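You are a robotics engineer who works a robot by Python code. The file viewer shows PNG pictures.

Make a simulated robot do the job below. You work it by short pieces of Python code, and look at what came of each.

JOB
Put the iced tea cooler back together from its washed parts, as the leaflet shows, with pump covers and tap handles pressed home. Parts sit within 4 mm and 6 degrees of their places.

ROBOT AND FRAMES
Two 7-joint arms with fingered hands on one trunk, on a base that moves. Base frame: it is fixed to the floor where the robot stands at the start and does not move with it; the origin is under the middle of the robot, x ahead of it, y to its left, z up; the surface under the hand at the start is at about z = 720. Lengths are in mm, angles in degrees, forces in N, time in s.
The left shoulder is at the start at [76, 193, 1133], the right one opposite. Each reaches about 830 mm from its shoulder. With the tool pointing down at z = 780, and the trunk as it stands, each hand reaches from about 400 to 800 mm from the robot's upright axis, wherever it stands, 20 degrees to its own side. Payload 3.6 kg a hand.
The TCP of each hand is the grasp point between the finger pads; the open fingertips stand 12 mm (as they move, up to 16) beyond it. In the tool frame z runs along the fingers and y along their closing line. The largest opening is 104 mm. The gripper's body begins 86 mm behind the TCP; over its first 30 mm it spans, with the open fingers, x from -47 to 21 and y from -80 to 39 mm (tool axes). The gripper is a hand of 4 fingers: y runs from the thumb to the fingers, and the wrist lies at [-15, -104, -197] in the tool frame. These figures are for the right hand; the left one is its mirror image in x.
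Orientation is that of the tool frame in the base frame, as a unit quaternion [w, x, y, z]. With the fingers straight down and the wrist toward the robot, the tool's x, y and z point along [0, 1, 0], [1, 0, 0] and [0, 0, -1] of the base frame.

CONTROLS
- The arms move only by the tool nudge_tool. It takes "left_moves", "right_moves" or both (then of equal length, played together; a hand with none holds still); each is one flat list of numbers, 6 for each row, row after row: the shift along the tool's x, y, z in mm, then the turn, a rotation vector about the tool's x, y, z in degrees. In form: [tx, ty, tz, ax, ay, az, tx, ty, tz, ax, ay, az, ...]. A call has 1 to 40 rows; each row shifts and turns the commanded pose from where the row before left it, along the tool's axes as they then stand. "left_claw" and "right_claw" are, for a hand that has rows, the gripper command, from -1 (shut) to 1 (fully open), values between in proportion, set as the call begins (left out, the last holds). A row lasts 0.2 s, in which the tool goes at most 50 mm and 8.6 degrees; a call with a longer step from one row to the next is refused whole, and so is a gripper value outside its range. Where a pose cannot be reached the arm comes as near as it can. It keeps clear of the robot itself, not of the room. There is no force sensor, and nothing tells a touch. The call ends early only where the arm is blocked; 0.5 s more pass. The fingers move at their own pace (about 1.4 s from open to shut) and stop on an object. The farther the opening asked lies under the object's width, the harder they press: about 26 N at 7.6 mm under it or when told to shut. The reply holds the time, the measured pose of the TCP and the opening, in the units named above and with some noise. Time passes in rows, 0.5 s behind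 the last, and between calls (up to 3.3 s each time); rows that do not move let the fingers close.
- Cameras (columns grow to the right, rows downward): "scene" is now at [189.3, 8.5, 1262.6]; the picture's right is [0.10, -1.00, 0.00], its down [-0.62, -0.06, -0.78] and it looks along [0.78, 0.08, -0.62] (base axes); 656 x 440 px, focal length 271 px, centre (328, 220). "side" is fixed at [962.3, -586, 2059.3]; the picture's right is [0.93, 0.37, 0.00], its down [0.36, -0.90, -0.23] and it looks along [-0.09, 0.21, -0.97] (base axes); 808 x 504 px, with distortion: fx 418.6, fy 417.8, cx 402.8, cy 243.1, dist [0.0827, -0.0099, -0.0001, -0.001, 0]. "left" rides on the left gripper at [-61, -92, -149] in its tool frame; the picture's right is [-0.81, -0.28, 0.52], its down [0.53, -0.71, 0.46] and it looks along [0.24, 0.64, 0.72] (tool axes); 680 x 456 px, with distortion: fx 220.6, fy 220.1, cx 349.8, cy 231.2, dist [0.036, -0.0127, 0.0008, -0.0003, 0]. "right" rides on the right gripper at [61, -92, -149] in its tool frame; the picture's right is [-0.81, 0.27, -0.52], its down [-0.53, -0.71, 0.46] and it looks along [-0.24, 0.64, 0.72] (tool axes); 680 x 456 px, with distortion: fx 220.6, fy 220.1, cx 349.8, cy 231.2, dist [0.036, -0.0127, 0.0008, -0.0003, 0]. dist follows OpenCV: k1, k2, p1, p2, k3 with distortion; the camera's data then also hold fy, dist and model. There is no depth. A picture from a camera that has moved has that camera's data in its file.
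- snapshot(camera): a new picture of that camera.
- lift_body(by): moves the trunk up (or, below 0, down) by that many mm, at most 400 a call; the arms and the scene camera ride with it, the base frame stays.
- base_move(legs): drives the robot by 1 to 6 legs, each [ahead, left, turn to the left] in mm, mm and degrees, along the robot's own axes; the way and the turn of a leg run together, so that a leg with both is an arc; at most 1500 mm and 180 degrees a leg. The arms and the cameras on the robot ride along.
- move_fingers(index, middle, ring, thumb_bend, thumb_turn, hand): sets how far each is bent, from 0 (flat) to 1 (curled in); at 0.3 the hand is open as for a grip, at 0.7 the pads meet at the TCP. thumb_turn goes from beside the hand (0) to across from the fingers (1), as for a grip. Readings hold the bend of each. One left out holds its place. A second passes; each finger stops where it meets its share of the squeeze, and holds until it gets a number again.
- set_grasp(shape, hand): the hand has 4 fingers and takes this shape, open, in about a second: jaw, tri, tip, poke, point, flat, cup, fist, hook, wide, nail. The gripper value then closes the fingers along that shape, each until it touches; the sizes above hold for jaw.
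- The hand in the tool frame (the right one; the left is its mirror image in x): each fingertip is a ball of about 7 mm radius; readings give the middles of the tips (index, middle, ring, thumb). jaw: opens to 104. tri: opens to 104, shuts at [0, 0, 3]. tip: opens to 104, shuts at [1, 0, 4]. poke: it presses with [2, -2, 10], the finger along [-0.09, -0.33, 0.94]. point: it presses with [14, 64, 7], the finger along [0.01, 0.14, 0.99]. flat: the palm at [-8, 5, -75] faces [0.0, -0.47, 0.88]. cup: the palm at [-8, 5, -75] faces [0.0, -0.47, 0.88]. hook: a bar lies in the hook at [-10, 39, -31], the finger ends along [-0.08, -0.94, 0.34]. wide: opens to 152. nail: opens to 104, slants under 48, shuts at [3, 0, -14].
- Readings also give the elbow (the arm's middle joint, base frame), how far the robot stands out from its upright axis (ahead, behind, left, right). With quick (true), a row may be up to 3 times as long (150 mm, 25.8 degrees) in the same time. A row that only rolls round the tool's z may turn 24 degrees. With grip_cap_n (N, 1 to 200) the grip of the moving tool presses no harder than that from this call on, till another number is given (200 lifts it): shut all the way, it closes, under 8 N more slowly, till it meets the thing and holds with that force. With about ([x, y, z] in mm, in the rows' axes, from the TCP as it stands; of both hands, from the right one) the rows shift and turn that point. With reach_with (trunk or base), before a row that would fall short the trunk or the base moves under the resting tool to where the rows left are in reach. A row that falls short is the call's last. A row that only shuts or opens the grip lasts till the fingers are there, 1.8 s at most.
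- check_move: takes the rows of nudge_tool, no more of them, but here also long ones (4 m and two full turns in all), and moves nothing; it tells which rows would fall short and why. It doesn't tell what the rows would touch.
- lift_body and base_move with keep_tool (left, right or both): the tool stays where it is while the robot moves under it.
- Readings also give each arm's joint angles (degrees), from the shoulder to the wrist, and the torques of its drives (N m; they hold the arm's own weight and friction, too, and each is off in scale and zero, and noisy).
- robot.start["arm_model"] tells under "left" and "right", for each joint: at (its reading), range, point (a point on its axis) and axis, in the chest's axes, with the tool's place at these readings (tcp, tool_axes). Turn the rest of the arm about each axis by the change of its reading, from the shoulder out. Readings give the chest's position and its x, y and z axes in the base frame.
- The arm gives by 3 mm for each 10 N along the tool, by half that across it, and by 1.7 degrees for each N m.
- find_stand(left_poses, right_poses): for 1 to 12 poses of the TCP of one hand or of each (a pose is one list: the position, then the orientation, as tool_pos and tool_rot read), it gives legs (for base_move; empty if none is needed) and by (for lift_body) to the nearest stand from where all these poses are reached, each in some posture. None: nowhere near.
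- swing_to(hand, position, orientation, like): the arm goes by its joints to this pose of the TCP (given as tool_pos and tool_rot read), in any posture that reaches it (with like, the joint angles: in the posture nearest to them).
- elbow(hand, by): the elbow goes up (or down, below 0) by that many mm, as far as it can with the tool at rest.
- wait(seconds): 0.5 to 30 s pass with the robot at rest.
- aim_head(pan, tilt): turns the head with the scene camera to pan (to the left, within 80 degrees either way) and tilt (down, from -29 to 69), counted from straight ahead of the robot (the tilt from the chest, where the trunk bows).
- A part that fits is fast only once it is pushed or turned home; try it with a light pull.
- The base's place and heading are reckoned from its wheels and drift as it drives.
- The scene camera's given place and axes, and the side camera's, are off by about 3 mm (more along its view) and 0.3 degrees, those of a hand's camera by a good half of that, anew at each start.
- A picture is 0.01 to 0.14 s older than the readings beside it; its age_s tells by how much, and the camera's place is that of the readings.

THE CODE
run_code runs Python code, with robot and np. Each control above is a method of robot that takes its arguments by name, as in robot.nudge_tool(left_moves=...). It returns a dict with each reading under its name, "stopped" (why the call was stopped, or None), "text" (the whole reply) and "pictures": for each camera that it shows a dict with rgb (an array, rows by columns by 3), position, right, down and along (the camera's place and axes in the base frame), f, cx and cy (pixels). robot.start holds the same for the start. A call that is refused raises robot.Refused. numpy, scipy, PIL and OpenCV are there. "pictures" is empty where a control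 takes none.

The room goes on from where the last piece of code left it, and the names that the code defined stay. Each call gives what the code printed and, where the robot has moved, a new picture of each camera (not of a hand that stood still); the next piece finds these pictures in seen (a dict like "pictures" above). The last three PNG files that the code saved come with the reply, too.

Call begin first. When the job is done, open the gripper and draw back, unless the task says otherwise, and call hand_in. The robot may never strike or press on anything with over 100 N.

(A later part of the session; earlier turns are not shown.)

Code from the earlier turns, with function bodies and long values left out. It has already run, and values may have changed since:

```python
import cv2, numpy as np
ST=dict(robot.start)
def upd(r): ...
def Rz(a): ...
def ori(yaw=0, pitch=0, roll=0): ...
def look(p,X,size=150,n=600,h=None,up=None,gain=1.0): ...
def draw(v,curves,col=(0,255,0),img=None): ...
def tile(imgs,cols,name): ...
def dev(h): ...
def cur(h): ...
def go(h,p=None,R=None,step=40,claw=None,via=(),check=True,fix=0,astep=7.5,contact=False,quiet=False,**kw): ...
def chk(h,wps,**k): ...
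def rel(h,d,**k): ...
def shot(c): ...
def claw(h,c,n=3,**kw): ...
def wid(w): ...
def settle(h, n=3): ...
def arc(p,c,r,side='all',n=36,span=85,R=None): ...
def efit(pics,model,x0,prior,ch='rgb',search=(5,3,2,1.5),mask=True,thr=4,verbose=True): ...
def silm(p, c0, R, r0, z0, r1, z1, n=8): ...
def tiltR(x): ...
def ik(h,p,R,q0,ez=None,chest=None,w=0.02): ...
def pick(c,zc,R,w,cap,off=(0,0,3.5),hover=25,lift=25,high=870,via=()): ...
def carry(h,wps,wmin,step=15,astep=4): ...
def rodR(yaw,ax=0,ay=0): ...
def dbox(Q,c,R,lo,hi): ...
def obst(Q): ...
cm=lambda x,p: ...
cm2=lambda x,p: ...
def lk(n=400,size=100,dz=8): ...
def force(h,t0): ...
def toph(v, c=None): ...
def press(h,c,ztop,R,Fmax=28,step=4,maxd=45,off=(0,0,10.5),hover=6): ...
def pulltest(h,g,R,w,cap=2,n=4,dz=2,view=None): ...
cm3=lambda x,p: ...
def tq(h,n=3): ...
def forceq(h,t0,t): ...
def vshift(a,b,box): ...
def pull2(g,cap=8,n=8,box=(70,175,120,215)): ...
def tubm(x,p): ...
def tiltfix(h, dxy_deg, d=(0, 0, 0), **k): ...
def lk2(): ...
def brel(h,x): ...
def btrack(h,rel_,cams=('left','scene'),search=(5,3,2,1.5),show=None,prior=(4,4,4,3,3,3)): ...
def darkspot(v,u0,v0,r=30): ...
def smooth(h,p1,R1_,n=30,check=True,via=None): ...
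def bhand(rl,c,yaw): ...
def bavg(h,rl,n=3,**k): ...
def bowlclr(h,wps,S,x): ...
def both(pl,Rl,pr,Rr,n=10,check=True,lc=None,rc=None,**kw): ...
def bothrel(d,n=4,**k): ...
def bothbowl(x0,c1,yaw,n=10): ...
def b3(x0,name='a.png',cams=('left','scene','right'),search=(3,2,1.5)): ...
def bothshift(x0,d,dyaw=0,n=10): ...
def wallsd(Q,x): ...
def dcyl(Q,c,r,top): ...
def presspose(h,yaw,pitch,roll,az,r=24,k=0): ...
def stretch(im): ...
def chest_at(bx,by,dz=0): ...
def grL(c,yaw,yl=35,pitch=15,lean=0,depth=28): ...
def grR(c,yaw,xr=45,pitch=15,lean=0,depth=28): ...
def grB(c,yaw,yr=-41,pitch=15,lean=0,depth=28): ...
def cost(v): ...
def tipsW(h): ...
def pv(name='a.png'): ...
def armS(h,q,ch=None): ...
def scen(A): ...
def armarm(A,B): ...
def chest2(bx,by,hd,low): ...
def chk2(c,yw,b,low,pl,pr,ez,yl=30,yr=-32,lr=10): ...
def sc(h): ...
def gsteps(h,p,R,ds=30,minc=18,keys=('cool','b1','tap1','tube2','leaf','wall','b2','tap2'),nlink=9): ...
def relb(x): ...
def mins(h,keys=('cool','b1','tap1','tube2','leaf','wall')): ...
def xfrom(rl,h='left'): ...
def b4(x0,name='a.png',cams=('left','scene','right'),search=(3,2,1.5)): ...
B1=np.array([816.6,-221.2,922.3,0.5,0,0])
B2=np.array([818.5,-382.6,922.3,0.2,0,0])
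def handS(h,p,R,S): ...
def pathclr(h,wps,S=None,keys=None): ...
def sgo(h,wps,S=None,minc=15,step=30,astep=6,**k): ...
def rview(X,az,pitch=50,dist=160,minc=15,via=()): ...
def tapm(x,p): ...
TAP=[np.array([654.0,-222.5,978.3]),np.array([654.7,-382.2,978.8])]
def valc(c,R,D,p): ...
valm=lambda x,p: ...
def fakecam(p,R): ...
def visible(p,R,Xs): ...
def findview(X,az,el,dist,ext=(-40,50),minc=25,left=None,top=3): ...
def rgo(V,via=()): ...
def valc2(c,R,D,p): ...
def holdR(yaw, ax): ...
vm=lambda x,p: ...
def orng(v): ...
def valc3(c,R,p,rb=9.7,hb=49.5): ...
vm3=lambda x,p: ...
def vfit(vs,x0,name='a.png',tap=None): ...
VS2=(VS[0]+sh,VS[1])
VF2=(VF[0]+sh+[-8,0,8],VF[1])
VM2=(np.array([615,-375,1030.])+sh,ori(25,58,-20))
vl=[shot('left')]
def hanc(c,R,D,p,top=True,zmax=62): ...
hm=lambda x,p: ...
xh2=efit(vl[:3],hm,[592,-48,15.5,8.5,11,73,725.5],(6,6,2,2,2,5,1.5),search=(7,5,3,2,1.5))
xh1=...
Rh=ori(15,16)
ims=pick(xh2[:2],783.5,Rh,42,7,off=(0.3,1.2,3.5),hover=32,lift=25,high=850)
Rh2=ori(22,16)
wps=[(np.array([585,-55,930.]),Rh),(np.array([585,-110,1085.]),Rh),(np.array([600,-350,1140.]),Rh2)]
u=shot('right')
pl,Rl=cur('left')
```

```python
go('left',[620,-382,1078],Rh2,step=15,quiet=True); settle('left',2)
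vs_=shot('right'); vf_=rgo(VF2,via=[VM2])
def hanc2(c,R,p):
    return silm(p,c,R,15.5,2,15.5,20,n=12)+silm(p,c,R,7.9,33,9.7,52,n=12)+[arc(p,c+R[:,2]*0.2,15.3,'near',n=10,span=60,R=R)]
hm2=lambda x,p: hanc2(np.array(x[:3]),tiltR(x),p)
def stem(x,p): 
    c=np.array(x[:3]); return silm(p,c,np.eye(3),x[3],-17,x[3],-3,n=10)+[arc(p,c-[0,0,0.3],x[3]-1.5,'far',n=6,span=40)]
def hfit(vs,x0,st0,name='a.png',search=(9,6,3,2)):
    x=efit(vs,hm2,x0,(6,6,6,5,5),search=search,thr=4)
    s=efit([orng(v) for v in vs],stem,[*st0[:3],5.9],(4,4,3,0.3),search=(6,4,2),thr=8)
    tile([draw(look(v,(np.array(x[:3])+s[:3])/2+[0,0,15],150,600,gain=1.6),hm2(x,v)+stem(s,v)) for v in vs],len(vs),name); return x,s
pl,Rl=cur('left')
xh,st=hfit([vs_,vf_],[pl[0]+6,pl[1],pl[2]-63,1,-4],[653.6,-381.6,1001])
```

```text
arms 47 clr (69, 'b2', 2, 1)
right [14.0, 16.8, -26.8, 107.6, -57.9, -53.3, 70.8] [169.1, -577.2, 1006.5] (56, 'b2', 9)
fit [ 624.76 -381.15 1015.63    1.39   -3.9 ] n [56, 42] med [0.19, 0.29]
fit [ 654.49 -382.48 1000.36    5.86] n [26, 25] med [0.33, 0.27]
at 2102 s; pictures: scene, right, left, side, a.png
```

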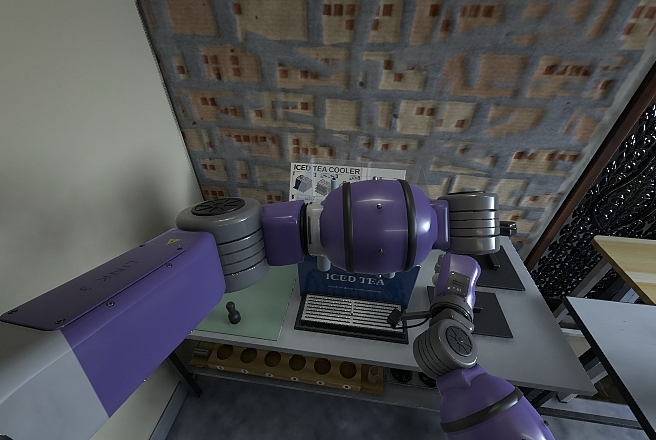

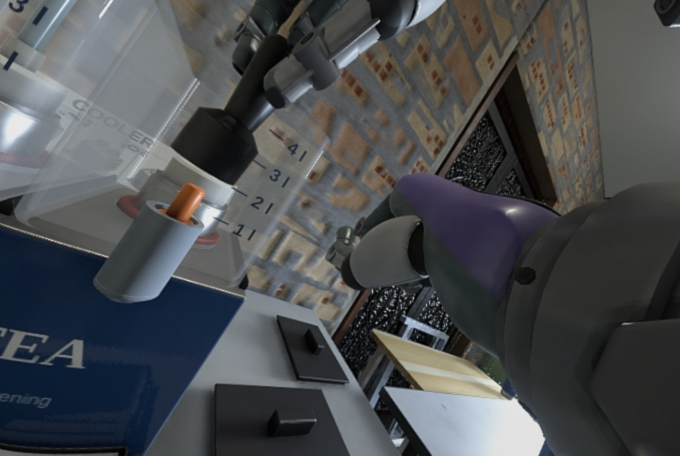

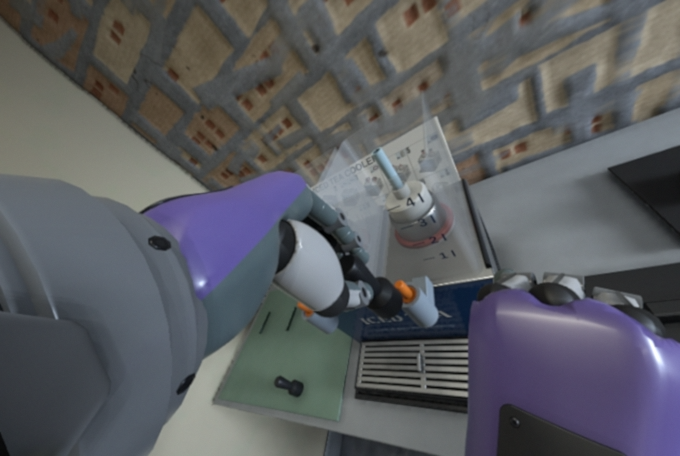

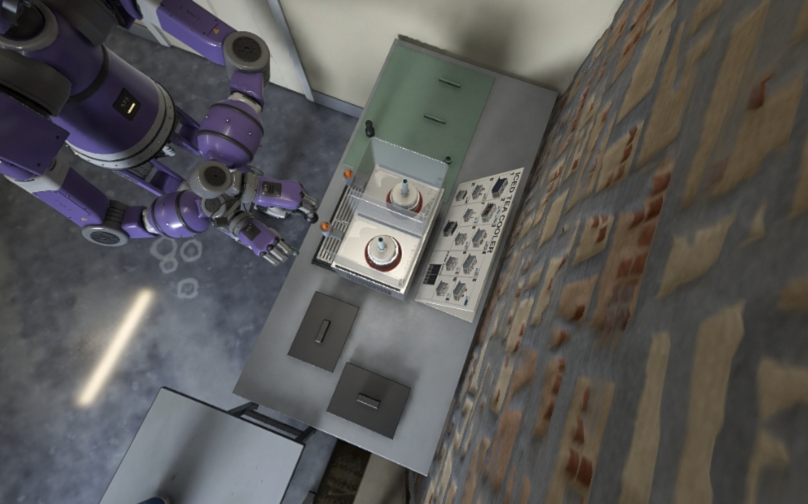

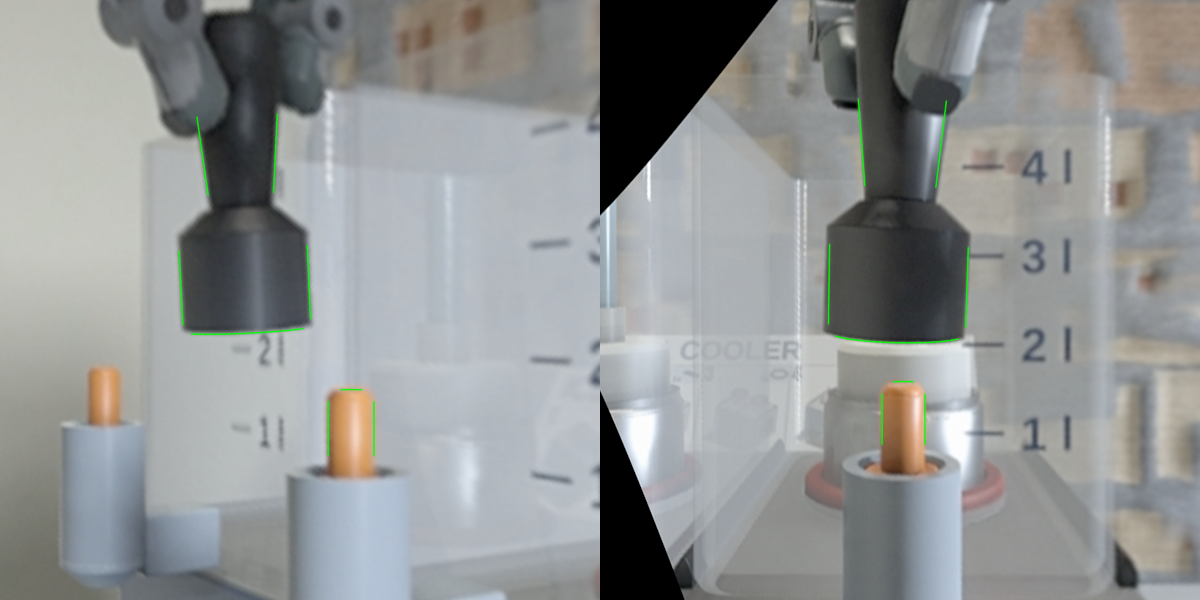

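```python
def holdto(foot0,Rpart,foot1,dyaw=0,h='left'):
    p,R=cur(h); Q=Rz(dyaw)@Rpart.T
    return np.array(foot1,float)+Q@(p-np.array(foot0)),Q@R
p1,R1=holdto(xh[:3],tiltR(xh),[st[0],st[1],1014],5); print(p1,R1[:,2],chk('left',[(p1,R1),(p1-[0,0,40],R1)])[:30])
go('left',p1,R1,step=6,astep=2,quiet=True); rel('left',[0,0,-8.5],step=3,quiet=True); settle('left',2); settle('right',1)
vf_=shot('right'); vs_=rgo(VS2,via=[VM2])
xh,st=hfit([vs_,vf_],[st[0],st[1],1005.5,0,0],st,search=(5,3,2)); print(xh[:3]-st[:3],ST['left_joint angles'])
```

```text
[ 653.16 -382.59 1076.16] [ 0.18  0.1  -0.98] every row is in reach
left fin
arms 83 clr (72, 'b2', 2, 0)
right [26.0, 21.9, 9.2, 75.6, -56.1, 55.9, 69.8] [229.9, -620.9, 1036.1] (65, 'b2', 9)
fit [ 654.28 -382.11 1006.48    1.41   -0.79] n [56, 54] med [0.2, 0.2]
fit [ 654.31 -382.39  999.52    5.84] n [26, 26] med [0.39, 0.22]
[-0.03  0.28  6.96] [89.1, -3.9, -88.3, 70.5, 31.4, -97.9, 98.0]
at 2113 s; pictures: scene, right, left, side, a.png
```

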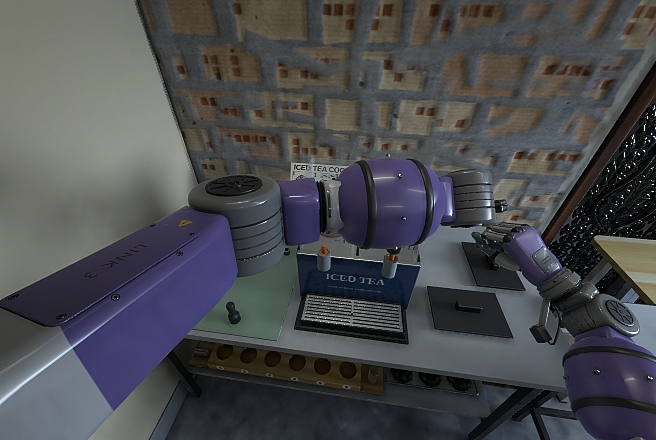

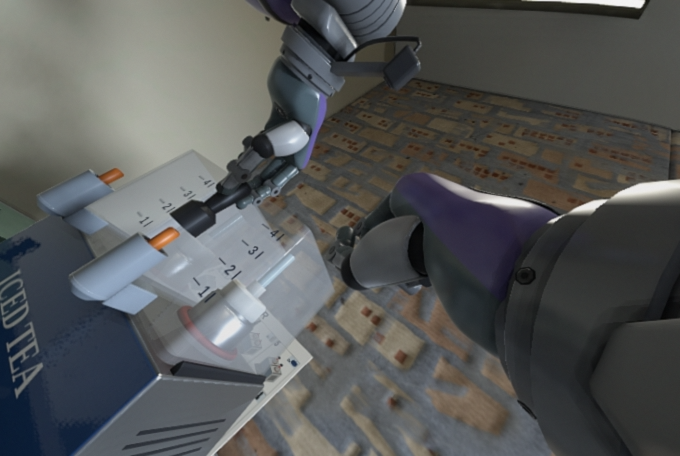

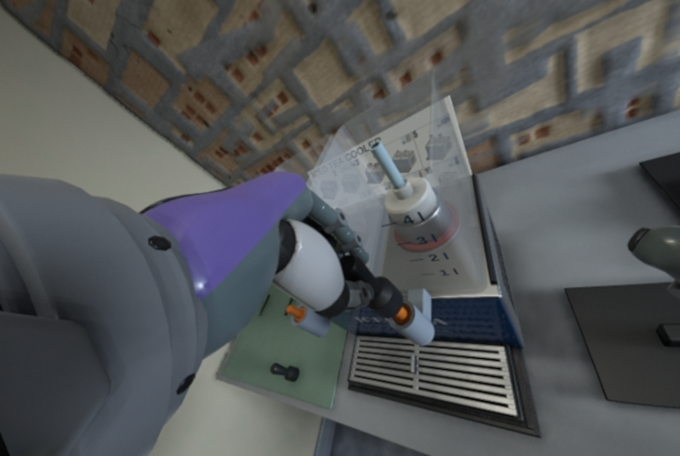

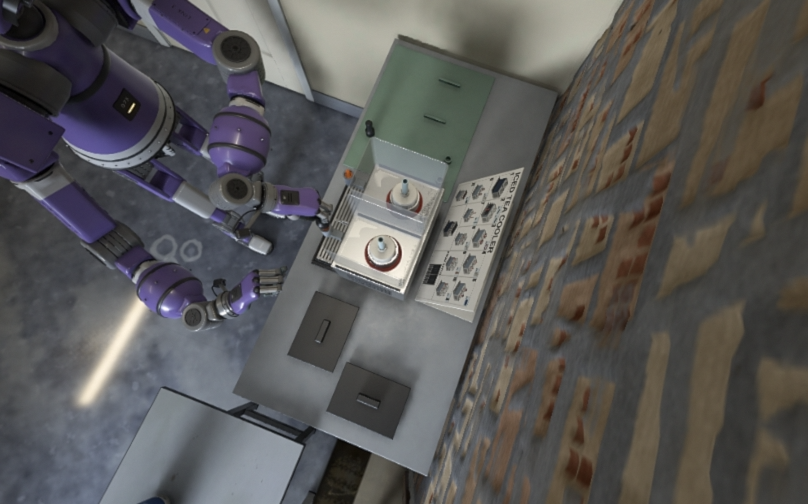

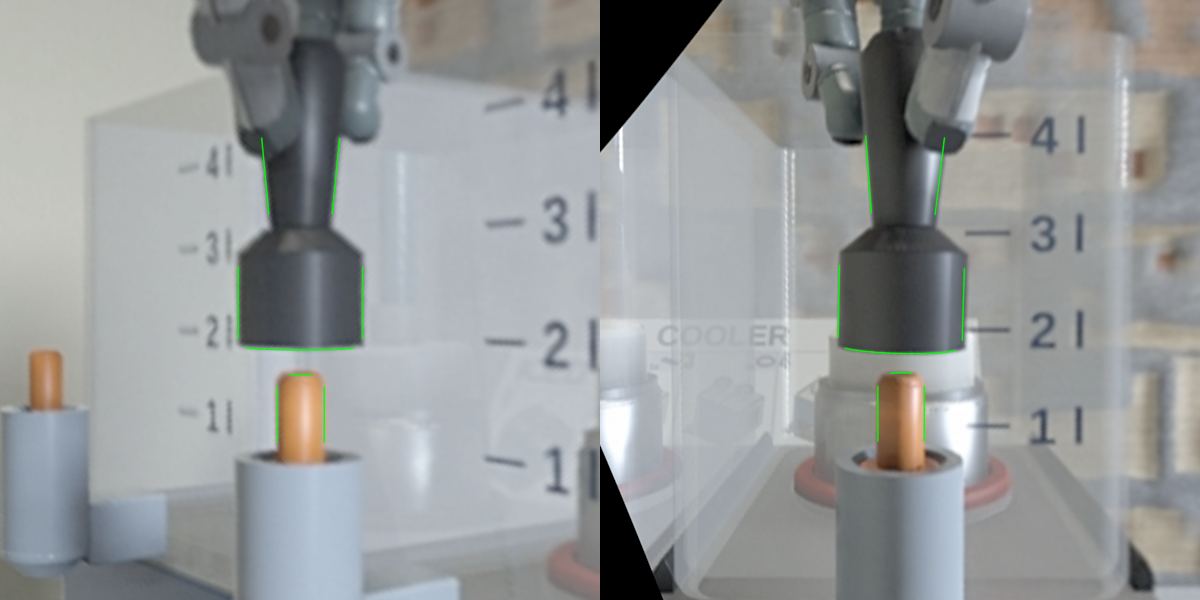

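```python
t0=tq('left',2); ims=[]; lk=lambda: look(shot('right'),[655,-382,1005],120,450,gain=1.5)
for d in([0,0,-9],[0.2,0.3,-6],[0.3,0.4,-6],[0,0.3,-4],[0,0,-2],[0,0,-2],[0,0,-2],[0,0,-2]):
    rel('left',d,step=2,contact=True,check=False,quiet=True); upd(robot.wait(seconds=0.5)); F=force('left',t0)
    print(cur('left')[0],dev('left')[0],F,ST['left_gripper_width']); ims.append(lk())
    if np.linalg.norm(F)>3.0: break
tile(ims,4,'a.png')
```

```text
[ 652.78 -382.72 1058.94] [0.42 0.77 0.15] [-0.37 -0.38 -0.34] 13.7
[ 652.98 -382.42 1052.94] [-0.28  0.68  0.65] [-0.22 -0.18 -0.71] 14.1
[ 653.28 -382.02 1046.94] [-0.78  0.08  0.15] [ 0.51  0.07 -0.75] 14.1
[ 653.28 -381.72 1042.94] [-0.27  0.47  1.35] [-0.51 -0.21 -0.47] 12.7
[ 653.28 -381.72 1040.94] [-0.38 -0.52  0.25] [ 0.07 -0.15 -0.97] 12.7
[ 653.28 -381.72 1038.94] [ 0.62 -0.24  1.25] [-0.98  0.66  1.95] 12.7
[ 653.28 -381.72 1036.94] [-0.07  0.27  3.05] [-1.15  1.04  4.01] 12.8
at 2123 s; pictures: scene, left, side, a.png
```

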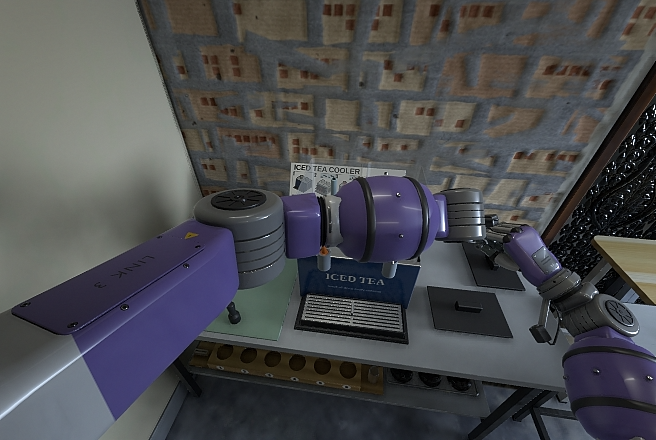

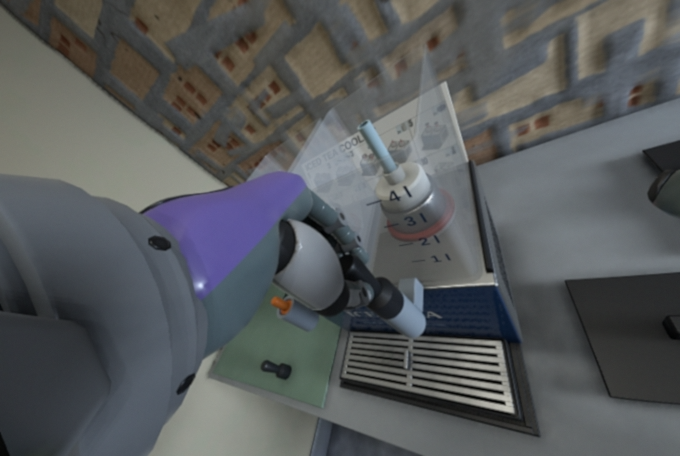

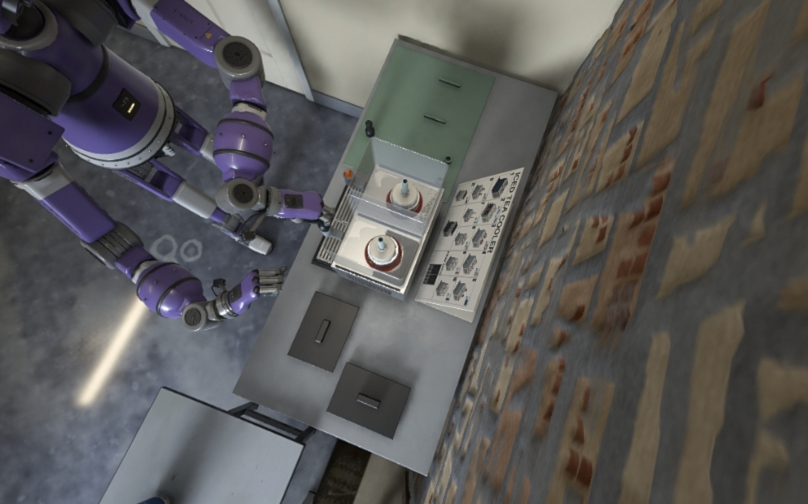

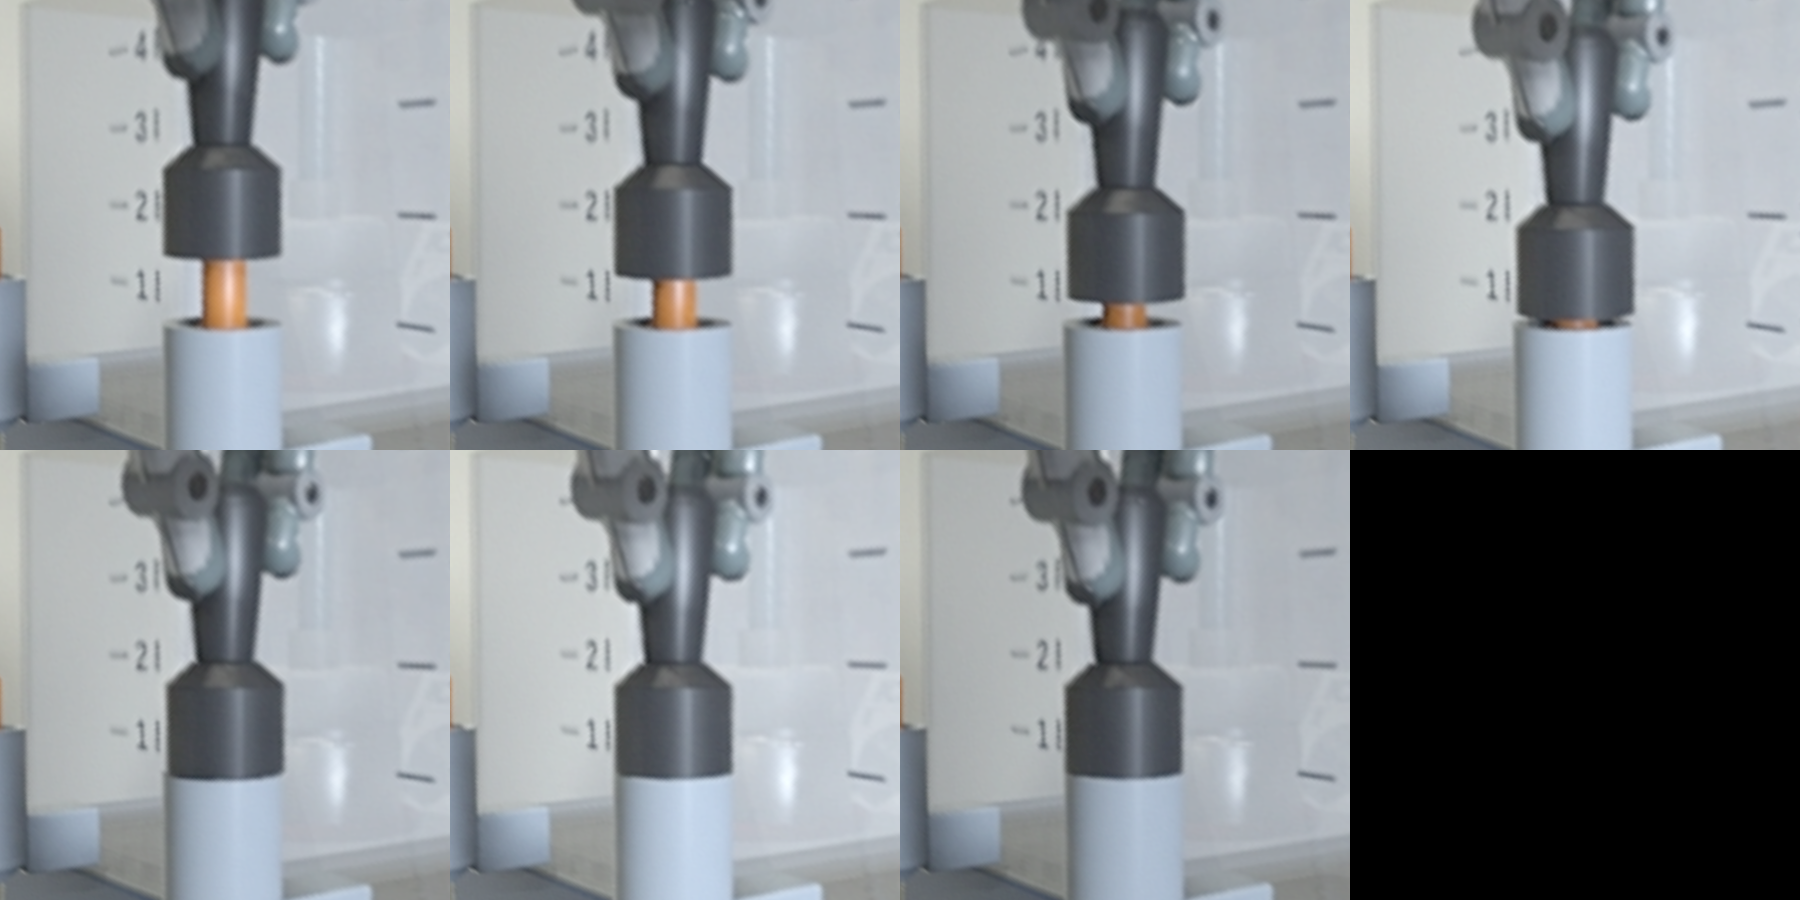

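```python
lk=lambda: look(shot('right'),[655,-382,975],90,450,gain=1.5)
ims=[lk()]
rel('left',[0,0,-2],step=2,contact=True,check=False,quiet=True); upd(robot.wait(seconds=1)); print(dev('left')[0],force('left',t0)); ims.append(lk())
for dz in(5,1.5,1.5,1.5,1.5):
    rel('left',[0,0,dz],step=2,contact=True,check=False,quiet=True); upd(robot.wait(seconds=0.5)); F=force('left',t0)
    print(cur('left')[0],dev('left')[0],F,ST['left_gripper_width']); ims.append(lk())
    if F[2]<-2.6: break
for im in ims: im['rgb'][225,:30]=(255,0,0); im['rgb'][225,-30:]=(255,0,0)
tile(ims,4,'a.png')
```

```text
[-0.67  0.28  3.55] [-1.13  1.66  6.03]
[ 653.28 -381.72 1039.94] [-0.07  0.27 -0.45] [-1.13  0.69 -0.08] 14.3
[ 653.28 -381.72 1041.44] [-0.17  0.37 -1.55] [-1.35  0.12 -1.76] 14.3
[ 653.28 -381.72 1042.94] [ 0.95  1.25 -0.45] [ 0.01 -0.59 -3.42] 14.3
at 2128 s; pictures: scene, side, a.png
```

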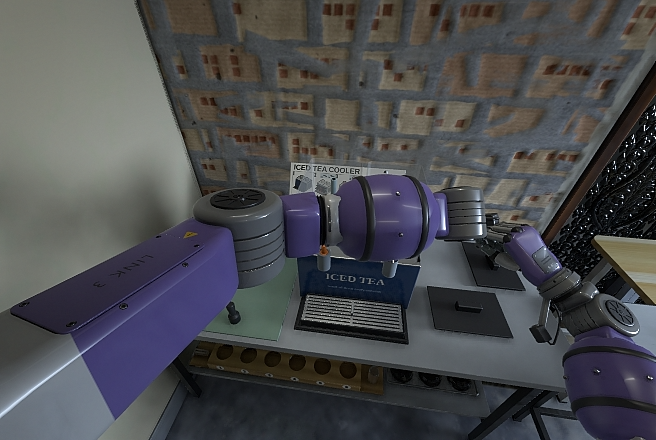

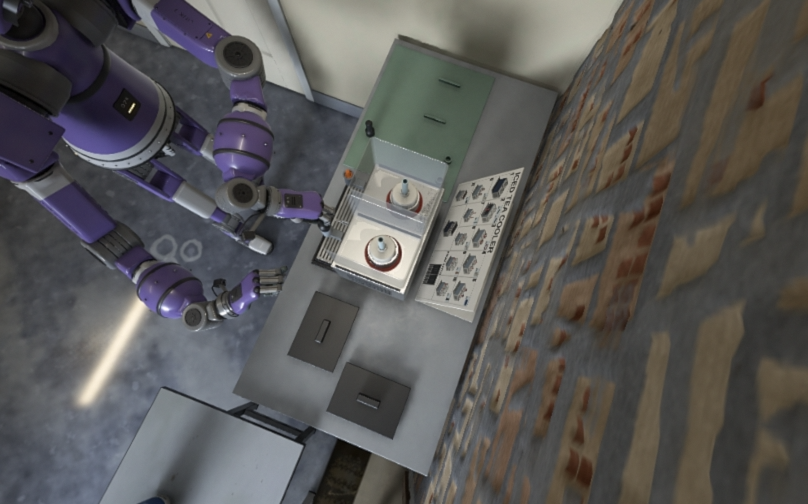

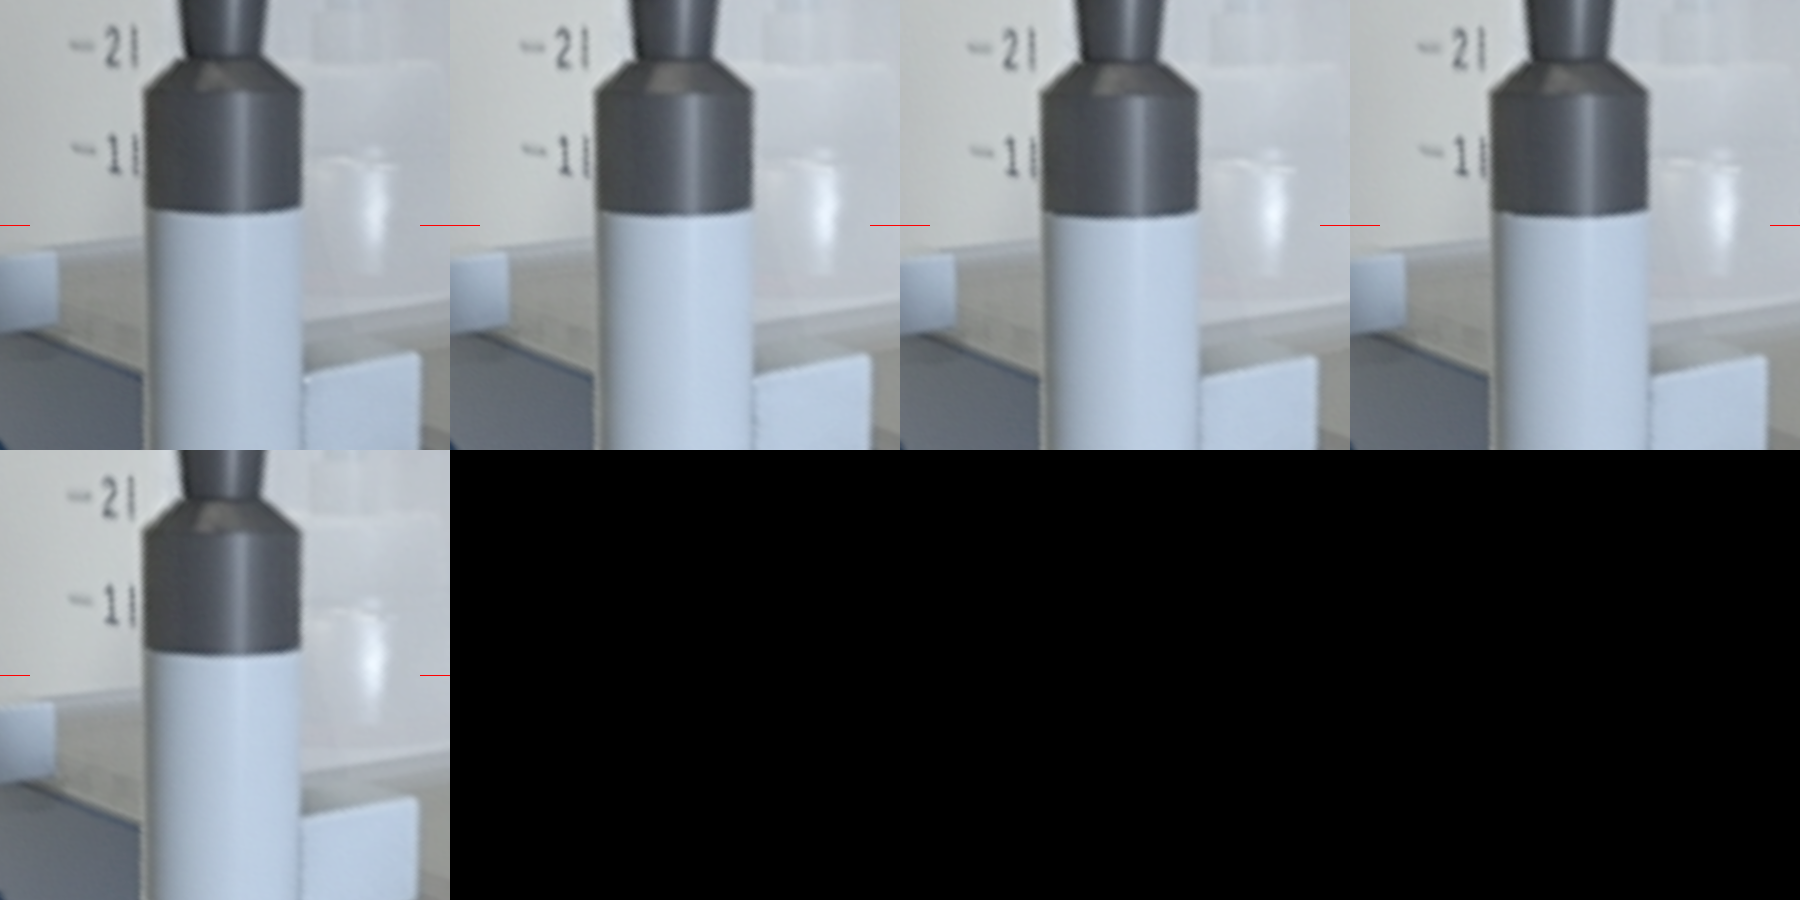

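```python
rel('left',[0,0,-7],step=2,contact=True,check=False,quiet=True); upd(robot.wait(seconds=1)); print(force('left',t0)); ims=[lk()]
rel('left',[0,0,3.5],step=2,contact=True,check=False,quiet=True); upd(robot.wait(seconds=0.5)); print(force('left',t0))
claw('left',wid(30),6,contact=True); print(ST['left_gripper_width'],ST['left_fingertips'],force('left',t0))
lk2=lambda: look(shot('right'),[655,-382,1020],140,450,gain=1.5)
ims.append(lk2())
rel('left',[-0.5,0,35],step=4,contact=True,quiet=True); ims.append(lk2())
rel('left',[-30,10,20],step=12,quiet=True); ims.append(lk2())
tile(ims,4,'a.png')
```

```text
[-0.44  0.7   4.42]
[ 0.26  0.74 -0.91]
29.8 [[-8.0, 22.2, 3.4], [9.4, 22.4, 4.7], [25.6, -7.3, -54.7], [0.1, -23.2, 3.6]] [ 0.41  0.2  -0.61]
at 2137 s; pictures: scene, left, side, a.png
```

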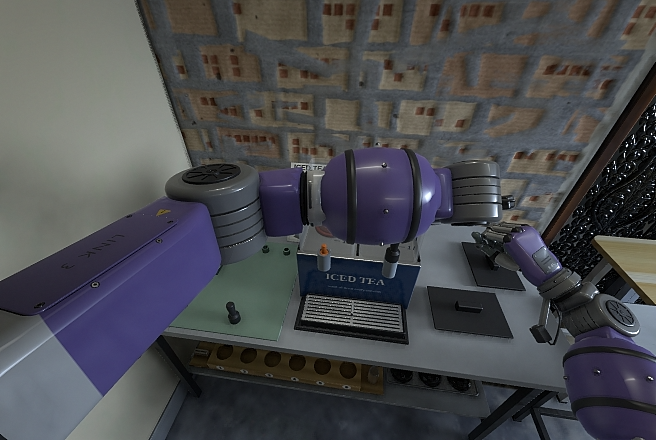

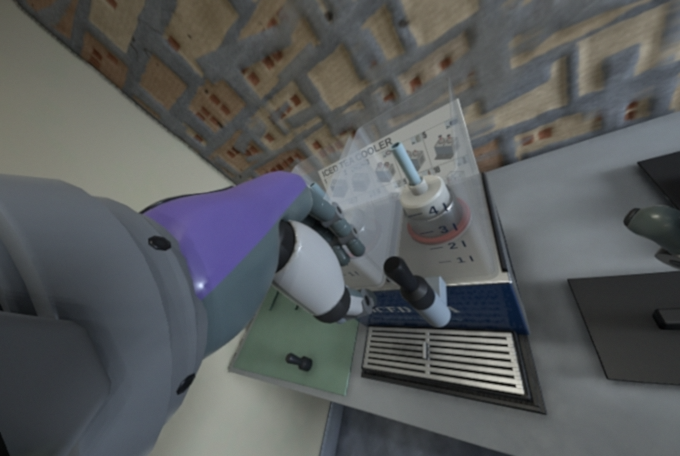

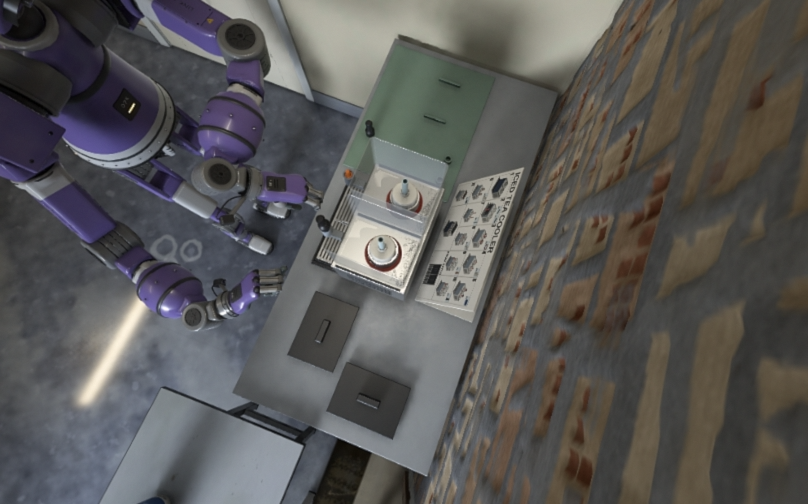

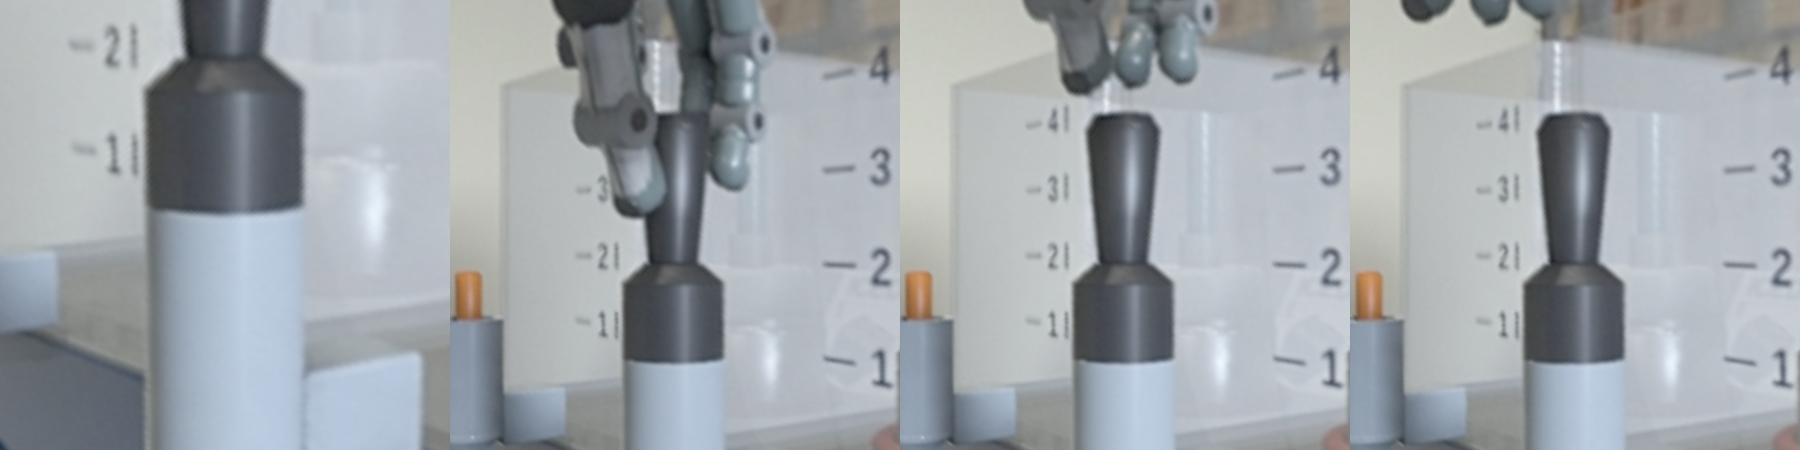

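```python
TH=[80,134]; RIM=[177,177]
def scen(A):
    Q=A[:,:3]; d={}
    d['cool']=dbox(Q,np.zeros(3),np.eye(3),np.array([694,-463,0]),np.array([912,-141,930]))
    for i,(n,b) in enumerate((('b1',B1),('b2',B2))):
        d[n]=dbox(Q,b[:3],rodR(*b[3:]),np.array([-121,-74,0]),np.array([91,74,RIM[i]]))
        d['tap'+n[1]]=np.minimum(dbox(Q,b[:3],rodR(*b[3:]),np.array([-181,-17,0]),np.array([-121,17,57])),np.where(Q[:,2]>922,dcyl(Q,TAP[i],16,922+TH[i]),1e3))
    d['leaf']=obst(Q)['leaf']; d['wall']=np.minimum(1217-Q[:,0],470-Q[:,1])
    return {k:(round((v-A[:,3]).min()),int((v-A[:,3]).argmin())) for k,v in d.items()}
claw('left',wid(42),3)
sgo('left',[(np.array([590,-250,1100.]),ori(15,15)),(np.array([580,-90,1040.]),ori(10,15)),(np.array([578,25,850.]),ori(15,16))]); settle('left',2); v1_=shot('left')
xh1=efit([v1_,vl[2]],hm,xh1,(3,3,.1,.1,.1,.1,.1),search=(4,3,2,1.5))
ims=pick(xh1[:2],783.5,Rh,42,7,off=(0.3,1.2,3.5),hover=32,lift=25,high=850)
tile([look(v,[xh1[0],xh1[1],780],130,450,gain=1.8) for v in ims],4,'a.png'); print(ST['left_joint angles'])
```

```text
clr (28, 'b2', 0, 0)
left [62.6, 60.2, -98.5, 95.5, -7.1, -47.4, 109.3] [244.3, 147.6, 1192.9] (171, 'cool', 12)
fit [588.54  30.24  15.55   8.41  10.74  76.54 723.06] n [53, 54] med [0.14, 0.1]
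[[-8.3, 27.9, 4.3], [10.2, 27.8, 3.6], [25.6, -7.3, -54.7], [0.0, -29.1, 3.5]] [255.9, 129.5, 1172.3]
go left est [586.58  29.41 786.53] meas-est [ 0.57 -0.03  0.86] [-0.01 -0.17  0.07] w 41.0
13.4 [[-9.1, 9.3, 4.2], [8.6, 13.5, 3.7], [25.2, -5.8, -64.0], [-0.1, -17.2, 2.9]] (array([ 0.46, -0.33,  0.56]), array([ 0.  , -0.18,  0.  ]))
go left est [586.72  29.49 811.35] meas-est [ 0.33  0.19 -0.46] [-0.02 -0.16  0.14] w 13.3
13.3 [[-9.1, 9.3, 4.2], [8.6, 13.5, 3.7], [24.8, -3.6, -66.1], [-0.1, -17.2, 2.9]]
[58.5, 54.9, -97.4, 85.1, -11.4, -43.1, 113.5]
at 2153 s; pictures: scene, left, side, a.png
```

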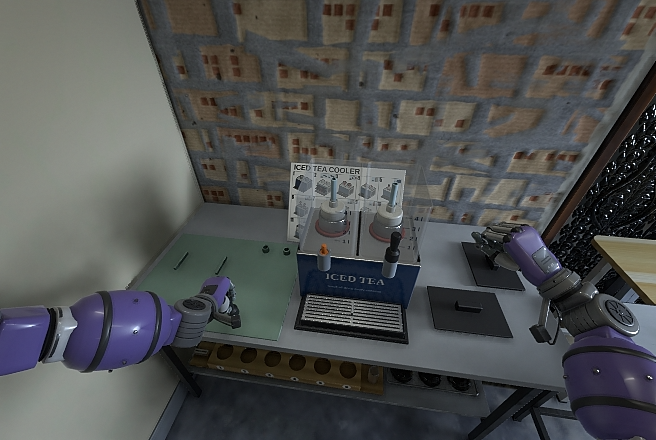

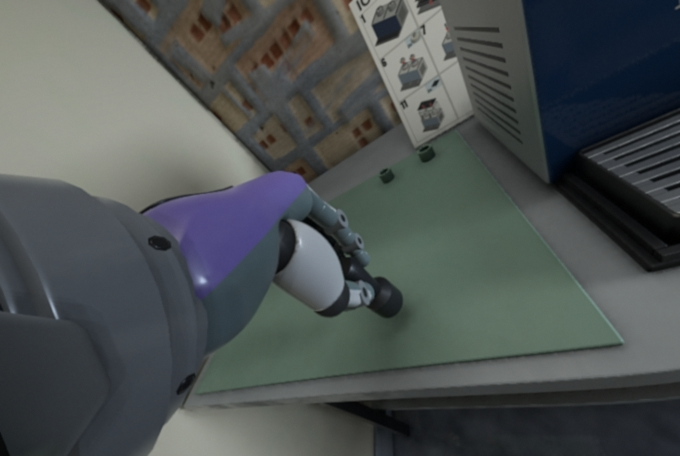

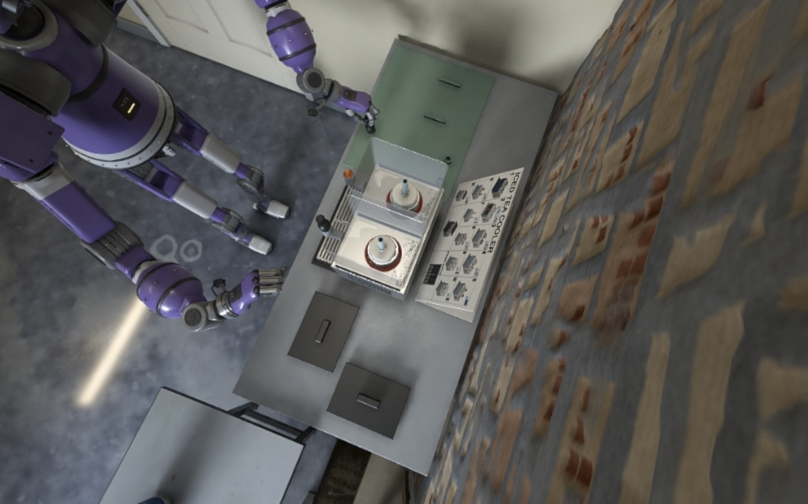

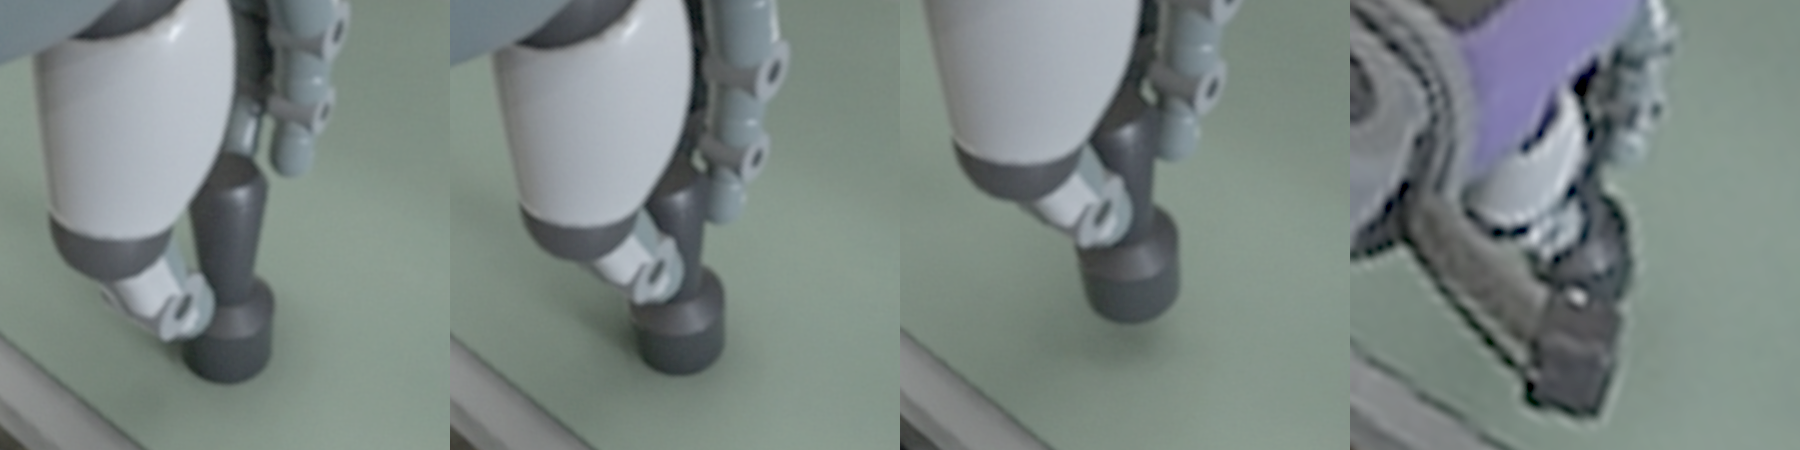

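```python
wps=[(np.array([587,25,930.]),Rh),(np.array([590,-70,1070.]),Rh),(np.array([620,-222,1078.]),Rh2)]
print(pathclr('left',wps)); im=carry('left',wps,9,step=18); settle('left',1); print(ST['left_joint angles'],ST['left_elbow'])
As=[]
for p,R in(([620,-222,1078],Rh2),([653,-222,1076],ori(27,11)),([653,-222,1036],ori(27,11))):
    q,e,el=ik('left',np.array(p,float),R,np.array(ST['left_joint angles'])); As.append(armS('left',q)); print(e,np.round(q))
LAp=np.vstack(As)
c={}
for az,el,ds in((0,5,180),(-10,5,190),(10,5,200),(45,5,280),(55,5,320),(50,0,300),(60,5,360)):
    c[az]=findview(TAP[0]+[0,0,25],az,el,ds,ext=(-30,45),left=LAp,top=2)
```

```text
(25, 'b1', 3, 2)
[586.93  25.99 931.59] 12.2 [[-9.1, 9.3, 4.2], [8.6, 13.5, 3.7], [0.9, -17.0, 2.8]]
!! deviation [ 0.89 -2.9  -3.31] [-0.14  0.22  0.07]
[ 590.  -70. 1070.] 12.9 [[-9.1, 9.3, 4.2], [7.5, 14.5, 4.0], [0.2, -17.0, 3.0]]
[ 620.64 -222.63 1077.16] 13.3 [[-7.4, 10.1, 3.4], [8.7, 14.7, 5.0], [-1.3, -16.2, 3.4]]
[88.8, 29.2, -89.7, 108.7, 27.5, -97.8, 98.3] [388.0, 18.4, 1252.0]
0.0 [ 89.  29. -90. 109.  27. -98.  98.]
0.0 [ 89.  25. -87.  96.  33. -95.  95.]
0.0 [ 86.  25. -89.  94.  30. -92.  97.]
0 5 180 (-40, 65, 20, 36) [ 612. -347. 1034.] [  11.  -15.  -26.   89. -114.  -49.  100.]
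0 5 180 (-60, 65, 40, 40) [ 606. -352. 1037.] [  12.  -13.  -29.   86. -117.  -57.  112.]
-10 5 190 none 25
10 5 200 (-10, 65, 0, 31) [ 619. -348. 1041.] [   8.  -11.  -22.   98. -106.  -30.   88.]
10 5 200 (-30, 65, 20, 28) [ 615. -355. 1036.] [   8.   -9.  -24.   96. -108.  -36.  101.]
45 5 280 (65, 65, -40, 37) [ 632. -384. 1079.] [ 14.   8.  -6. 102. -77.  23.  76.]
45 5 280 (65, 80, -40, 60) [ 624. -399. 1105.] [ 13.  -3.   4.  99. -60.  35.  62.]
55 5 320 (75, 65, -40, 44) [ 637. -418. 1083.] [ 19.  14.  -1.  95. -67.  38.  76.]
55 5 320 (55, 65, -20, 31) [ 645. -426. 1064.] [ 19.  16.  -3.  94. -68.  33.  84.]
50 0 300 (60, 65, -40, 28) [ 638. -431. 1055.] [ 13.   6.   1.  99. -71.  27.  67.]
50 0 300 (90, 65, -40, 27) [ 604. -346. 1055.] [ 21.  11.  -6.  88. -63.  51.  72.]
60 5 360 (70, 65, -40, 60) [ 646. -482. 1086.] [ 19.  17.   4.  93. -64.  39.  76.]
60 5 360 (80, 65, -40, 58) [ 634. -453. 1086.] [ 22.  18.   2.  90. -61.  48.  76.]
at 2161 s; pictures: scene, left, side
```

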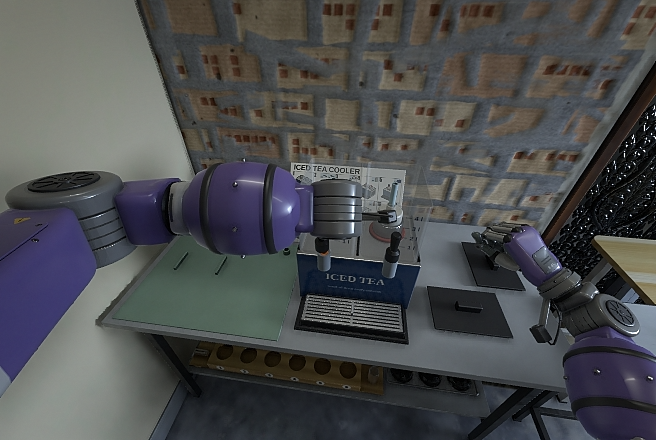

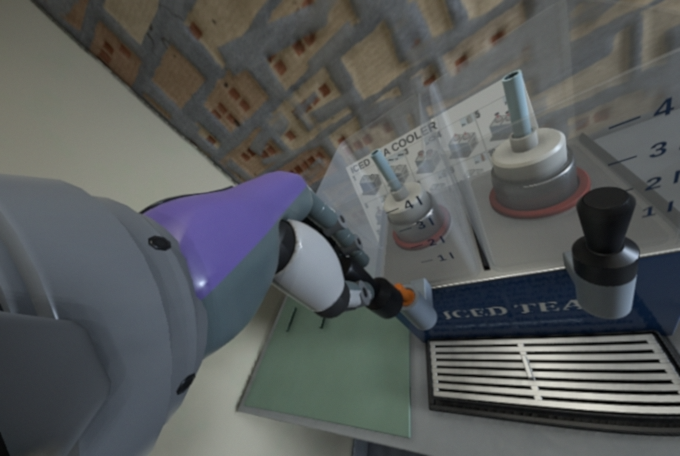

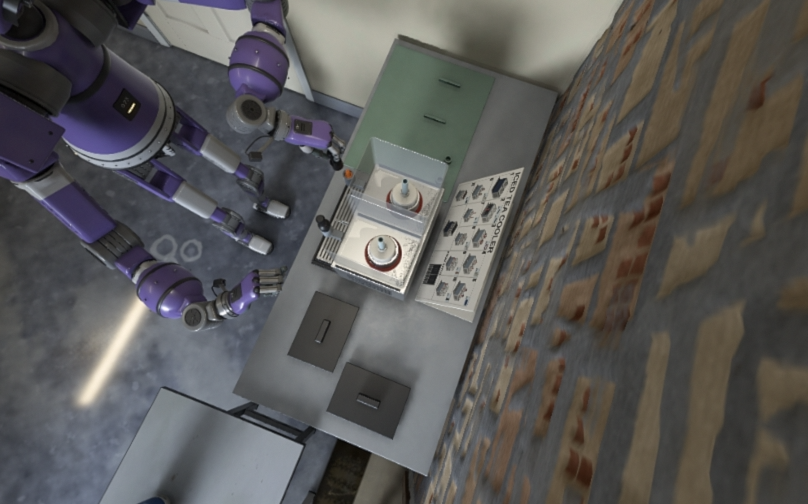

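```python
VS1=c[55][0]; VF1=c[10][0]; VM1=(np.array([600,-390,1065.]),ori(32,65,-20))
vs_=rgo(VS1,via=[(np.array([620,-490,1085.]),VS1[1])]); vf_=rgo(VF1,via=[VM1])
pl,Rl=cur('left')
xh,st=hfit([vs_,vf_],[pl[0]+7,pl[1]+1,pl[2]-62,1,-5],[653.5,-222,1000])
```

```text
arms 113 clr (44, 'tap2', 2, 1)
right [19.4, 14.3, -1.6, 95.1, -66.8, 37.9, 76.2] [198.6, -576.1, 1012.8] (31, 'tap2', 11)
arms 67 clr (31, 'tap2', 0, 1)
right [17.8, 5.4, -40.5, 98.9, -86.1, -50.6, 84.5] [183.7, -511.1, 999.0] (18, 'tap2', 10)
fit [ 626.65 -221.22 1015.68    0.78   -7.44] n [58, 58] med [0.21, 0.36]
fit [ 651.66 -222.65 1000.01    5.84] n [26, 26] med [0.22, 0.2]
at 2170 s; pictures: scene, right, side, a.png
```

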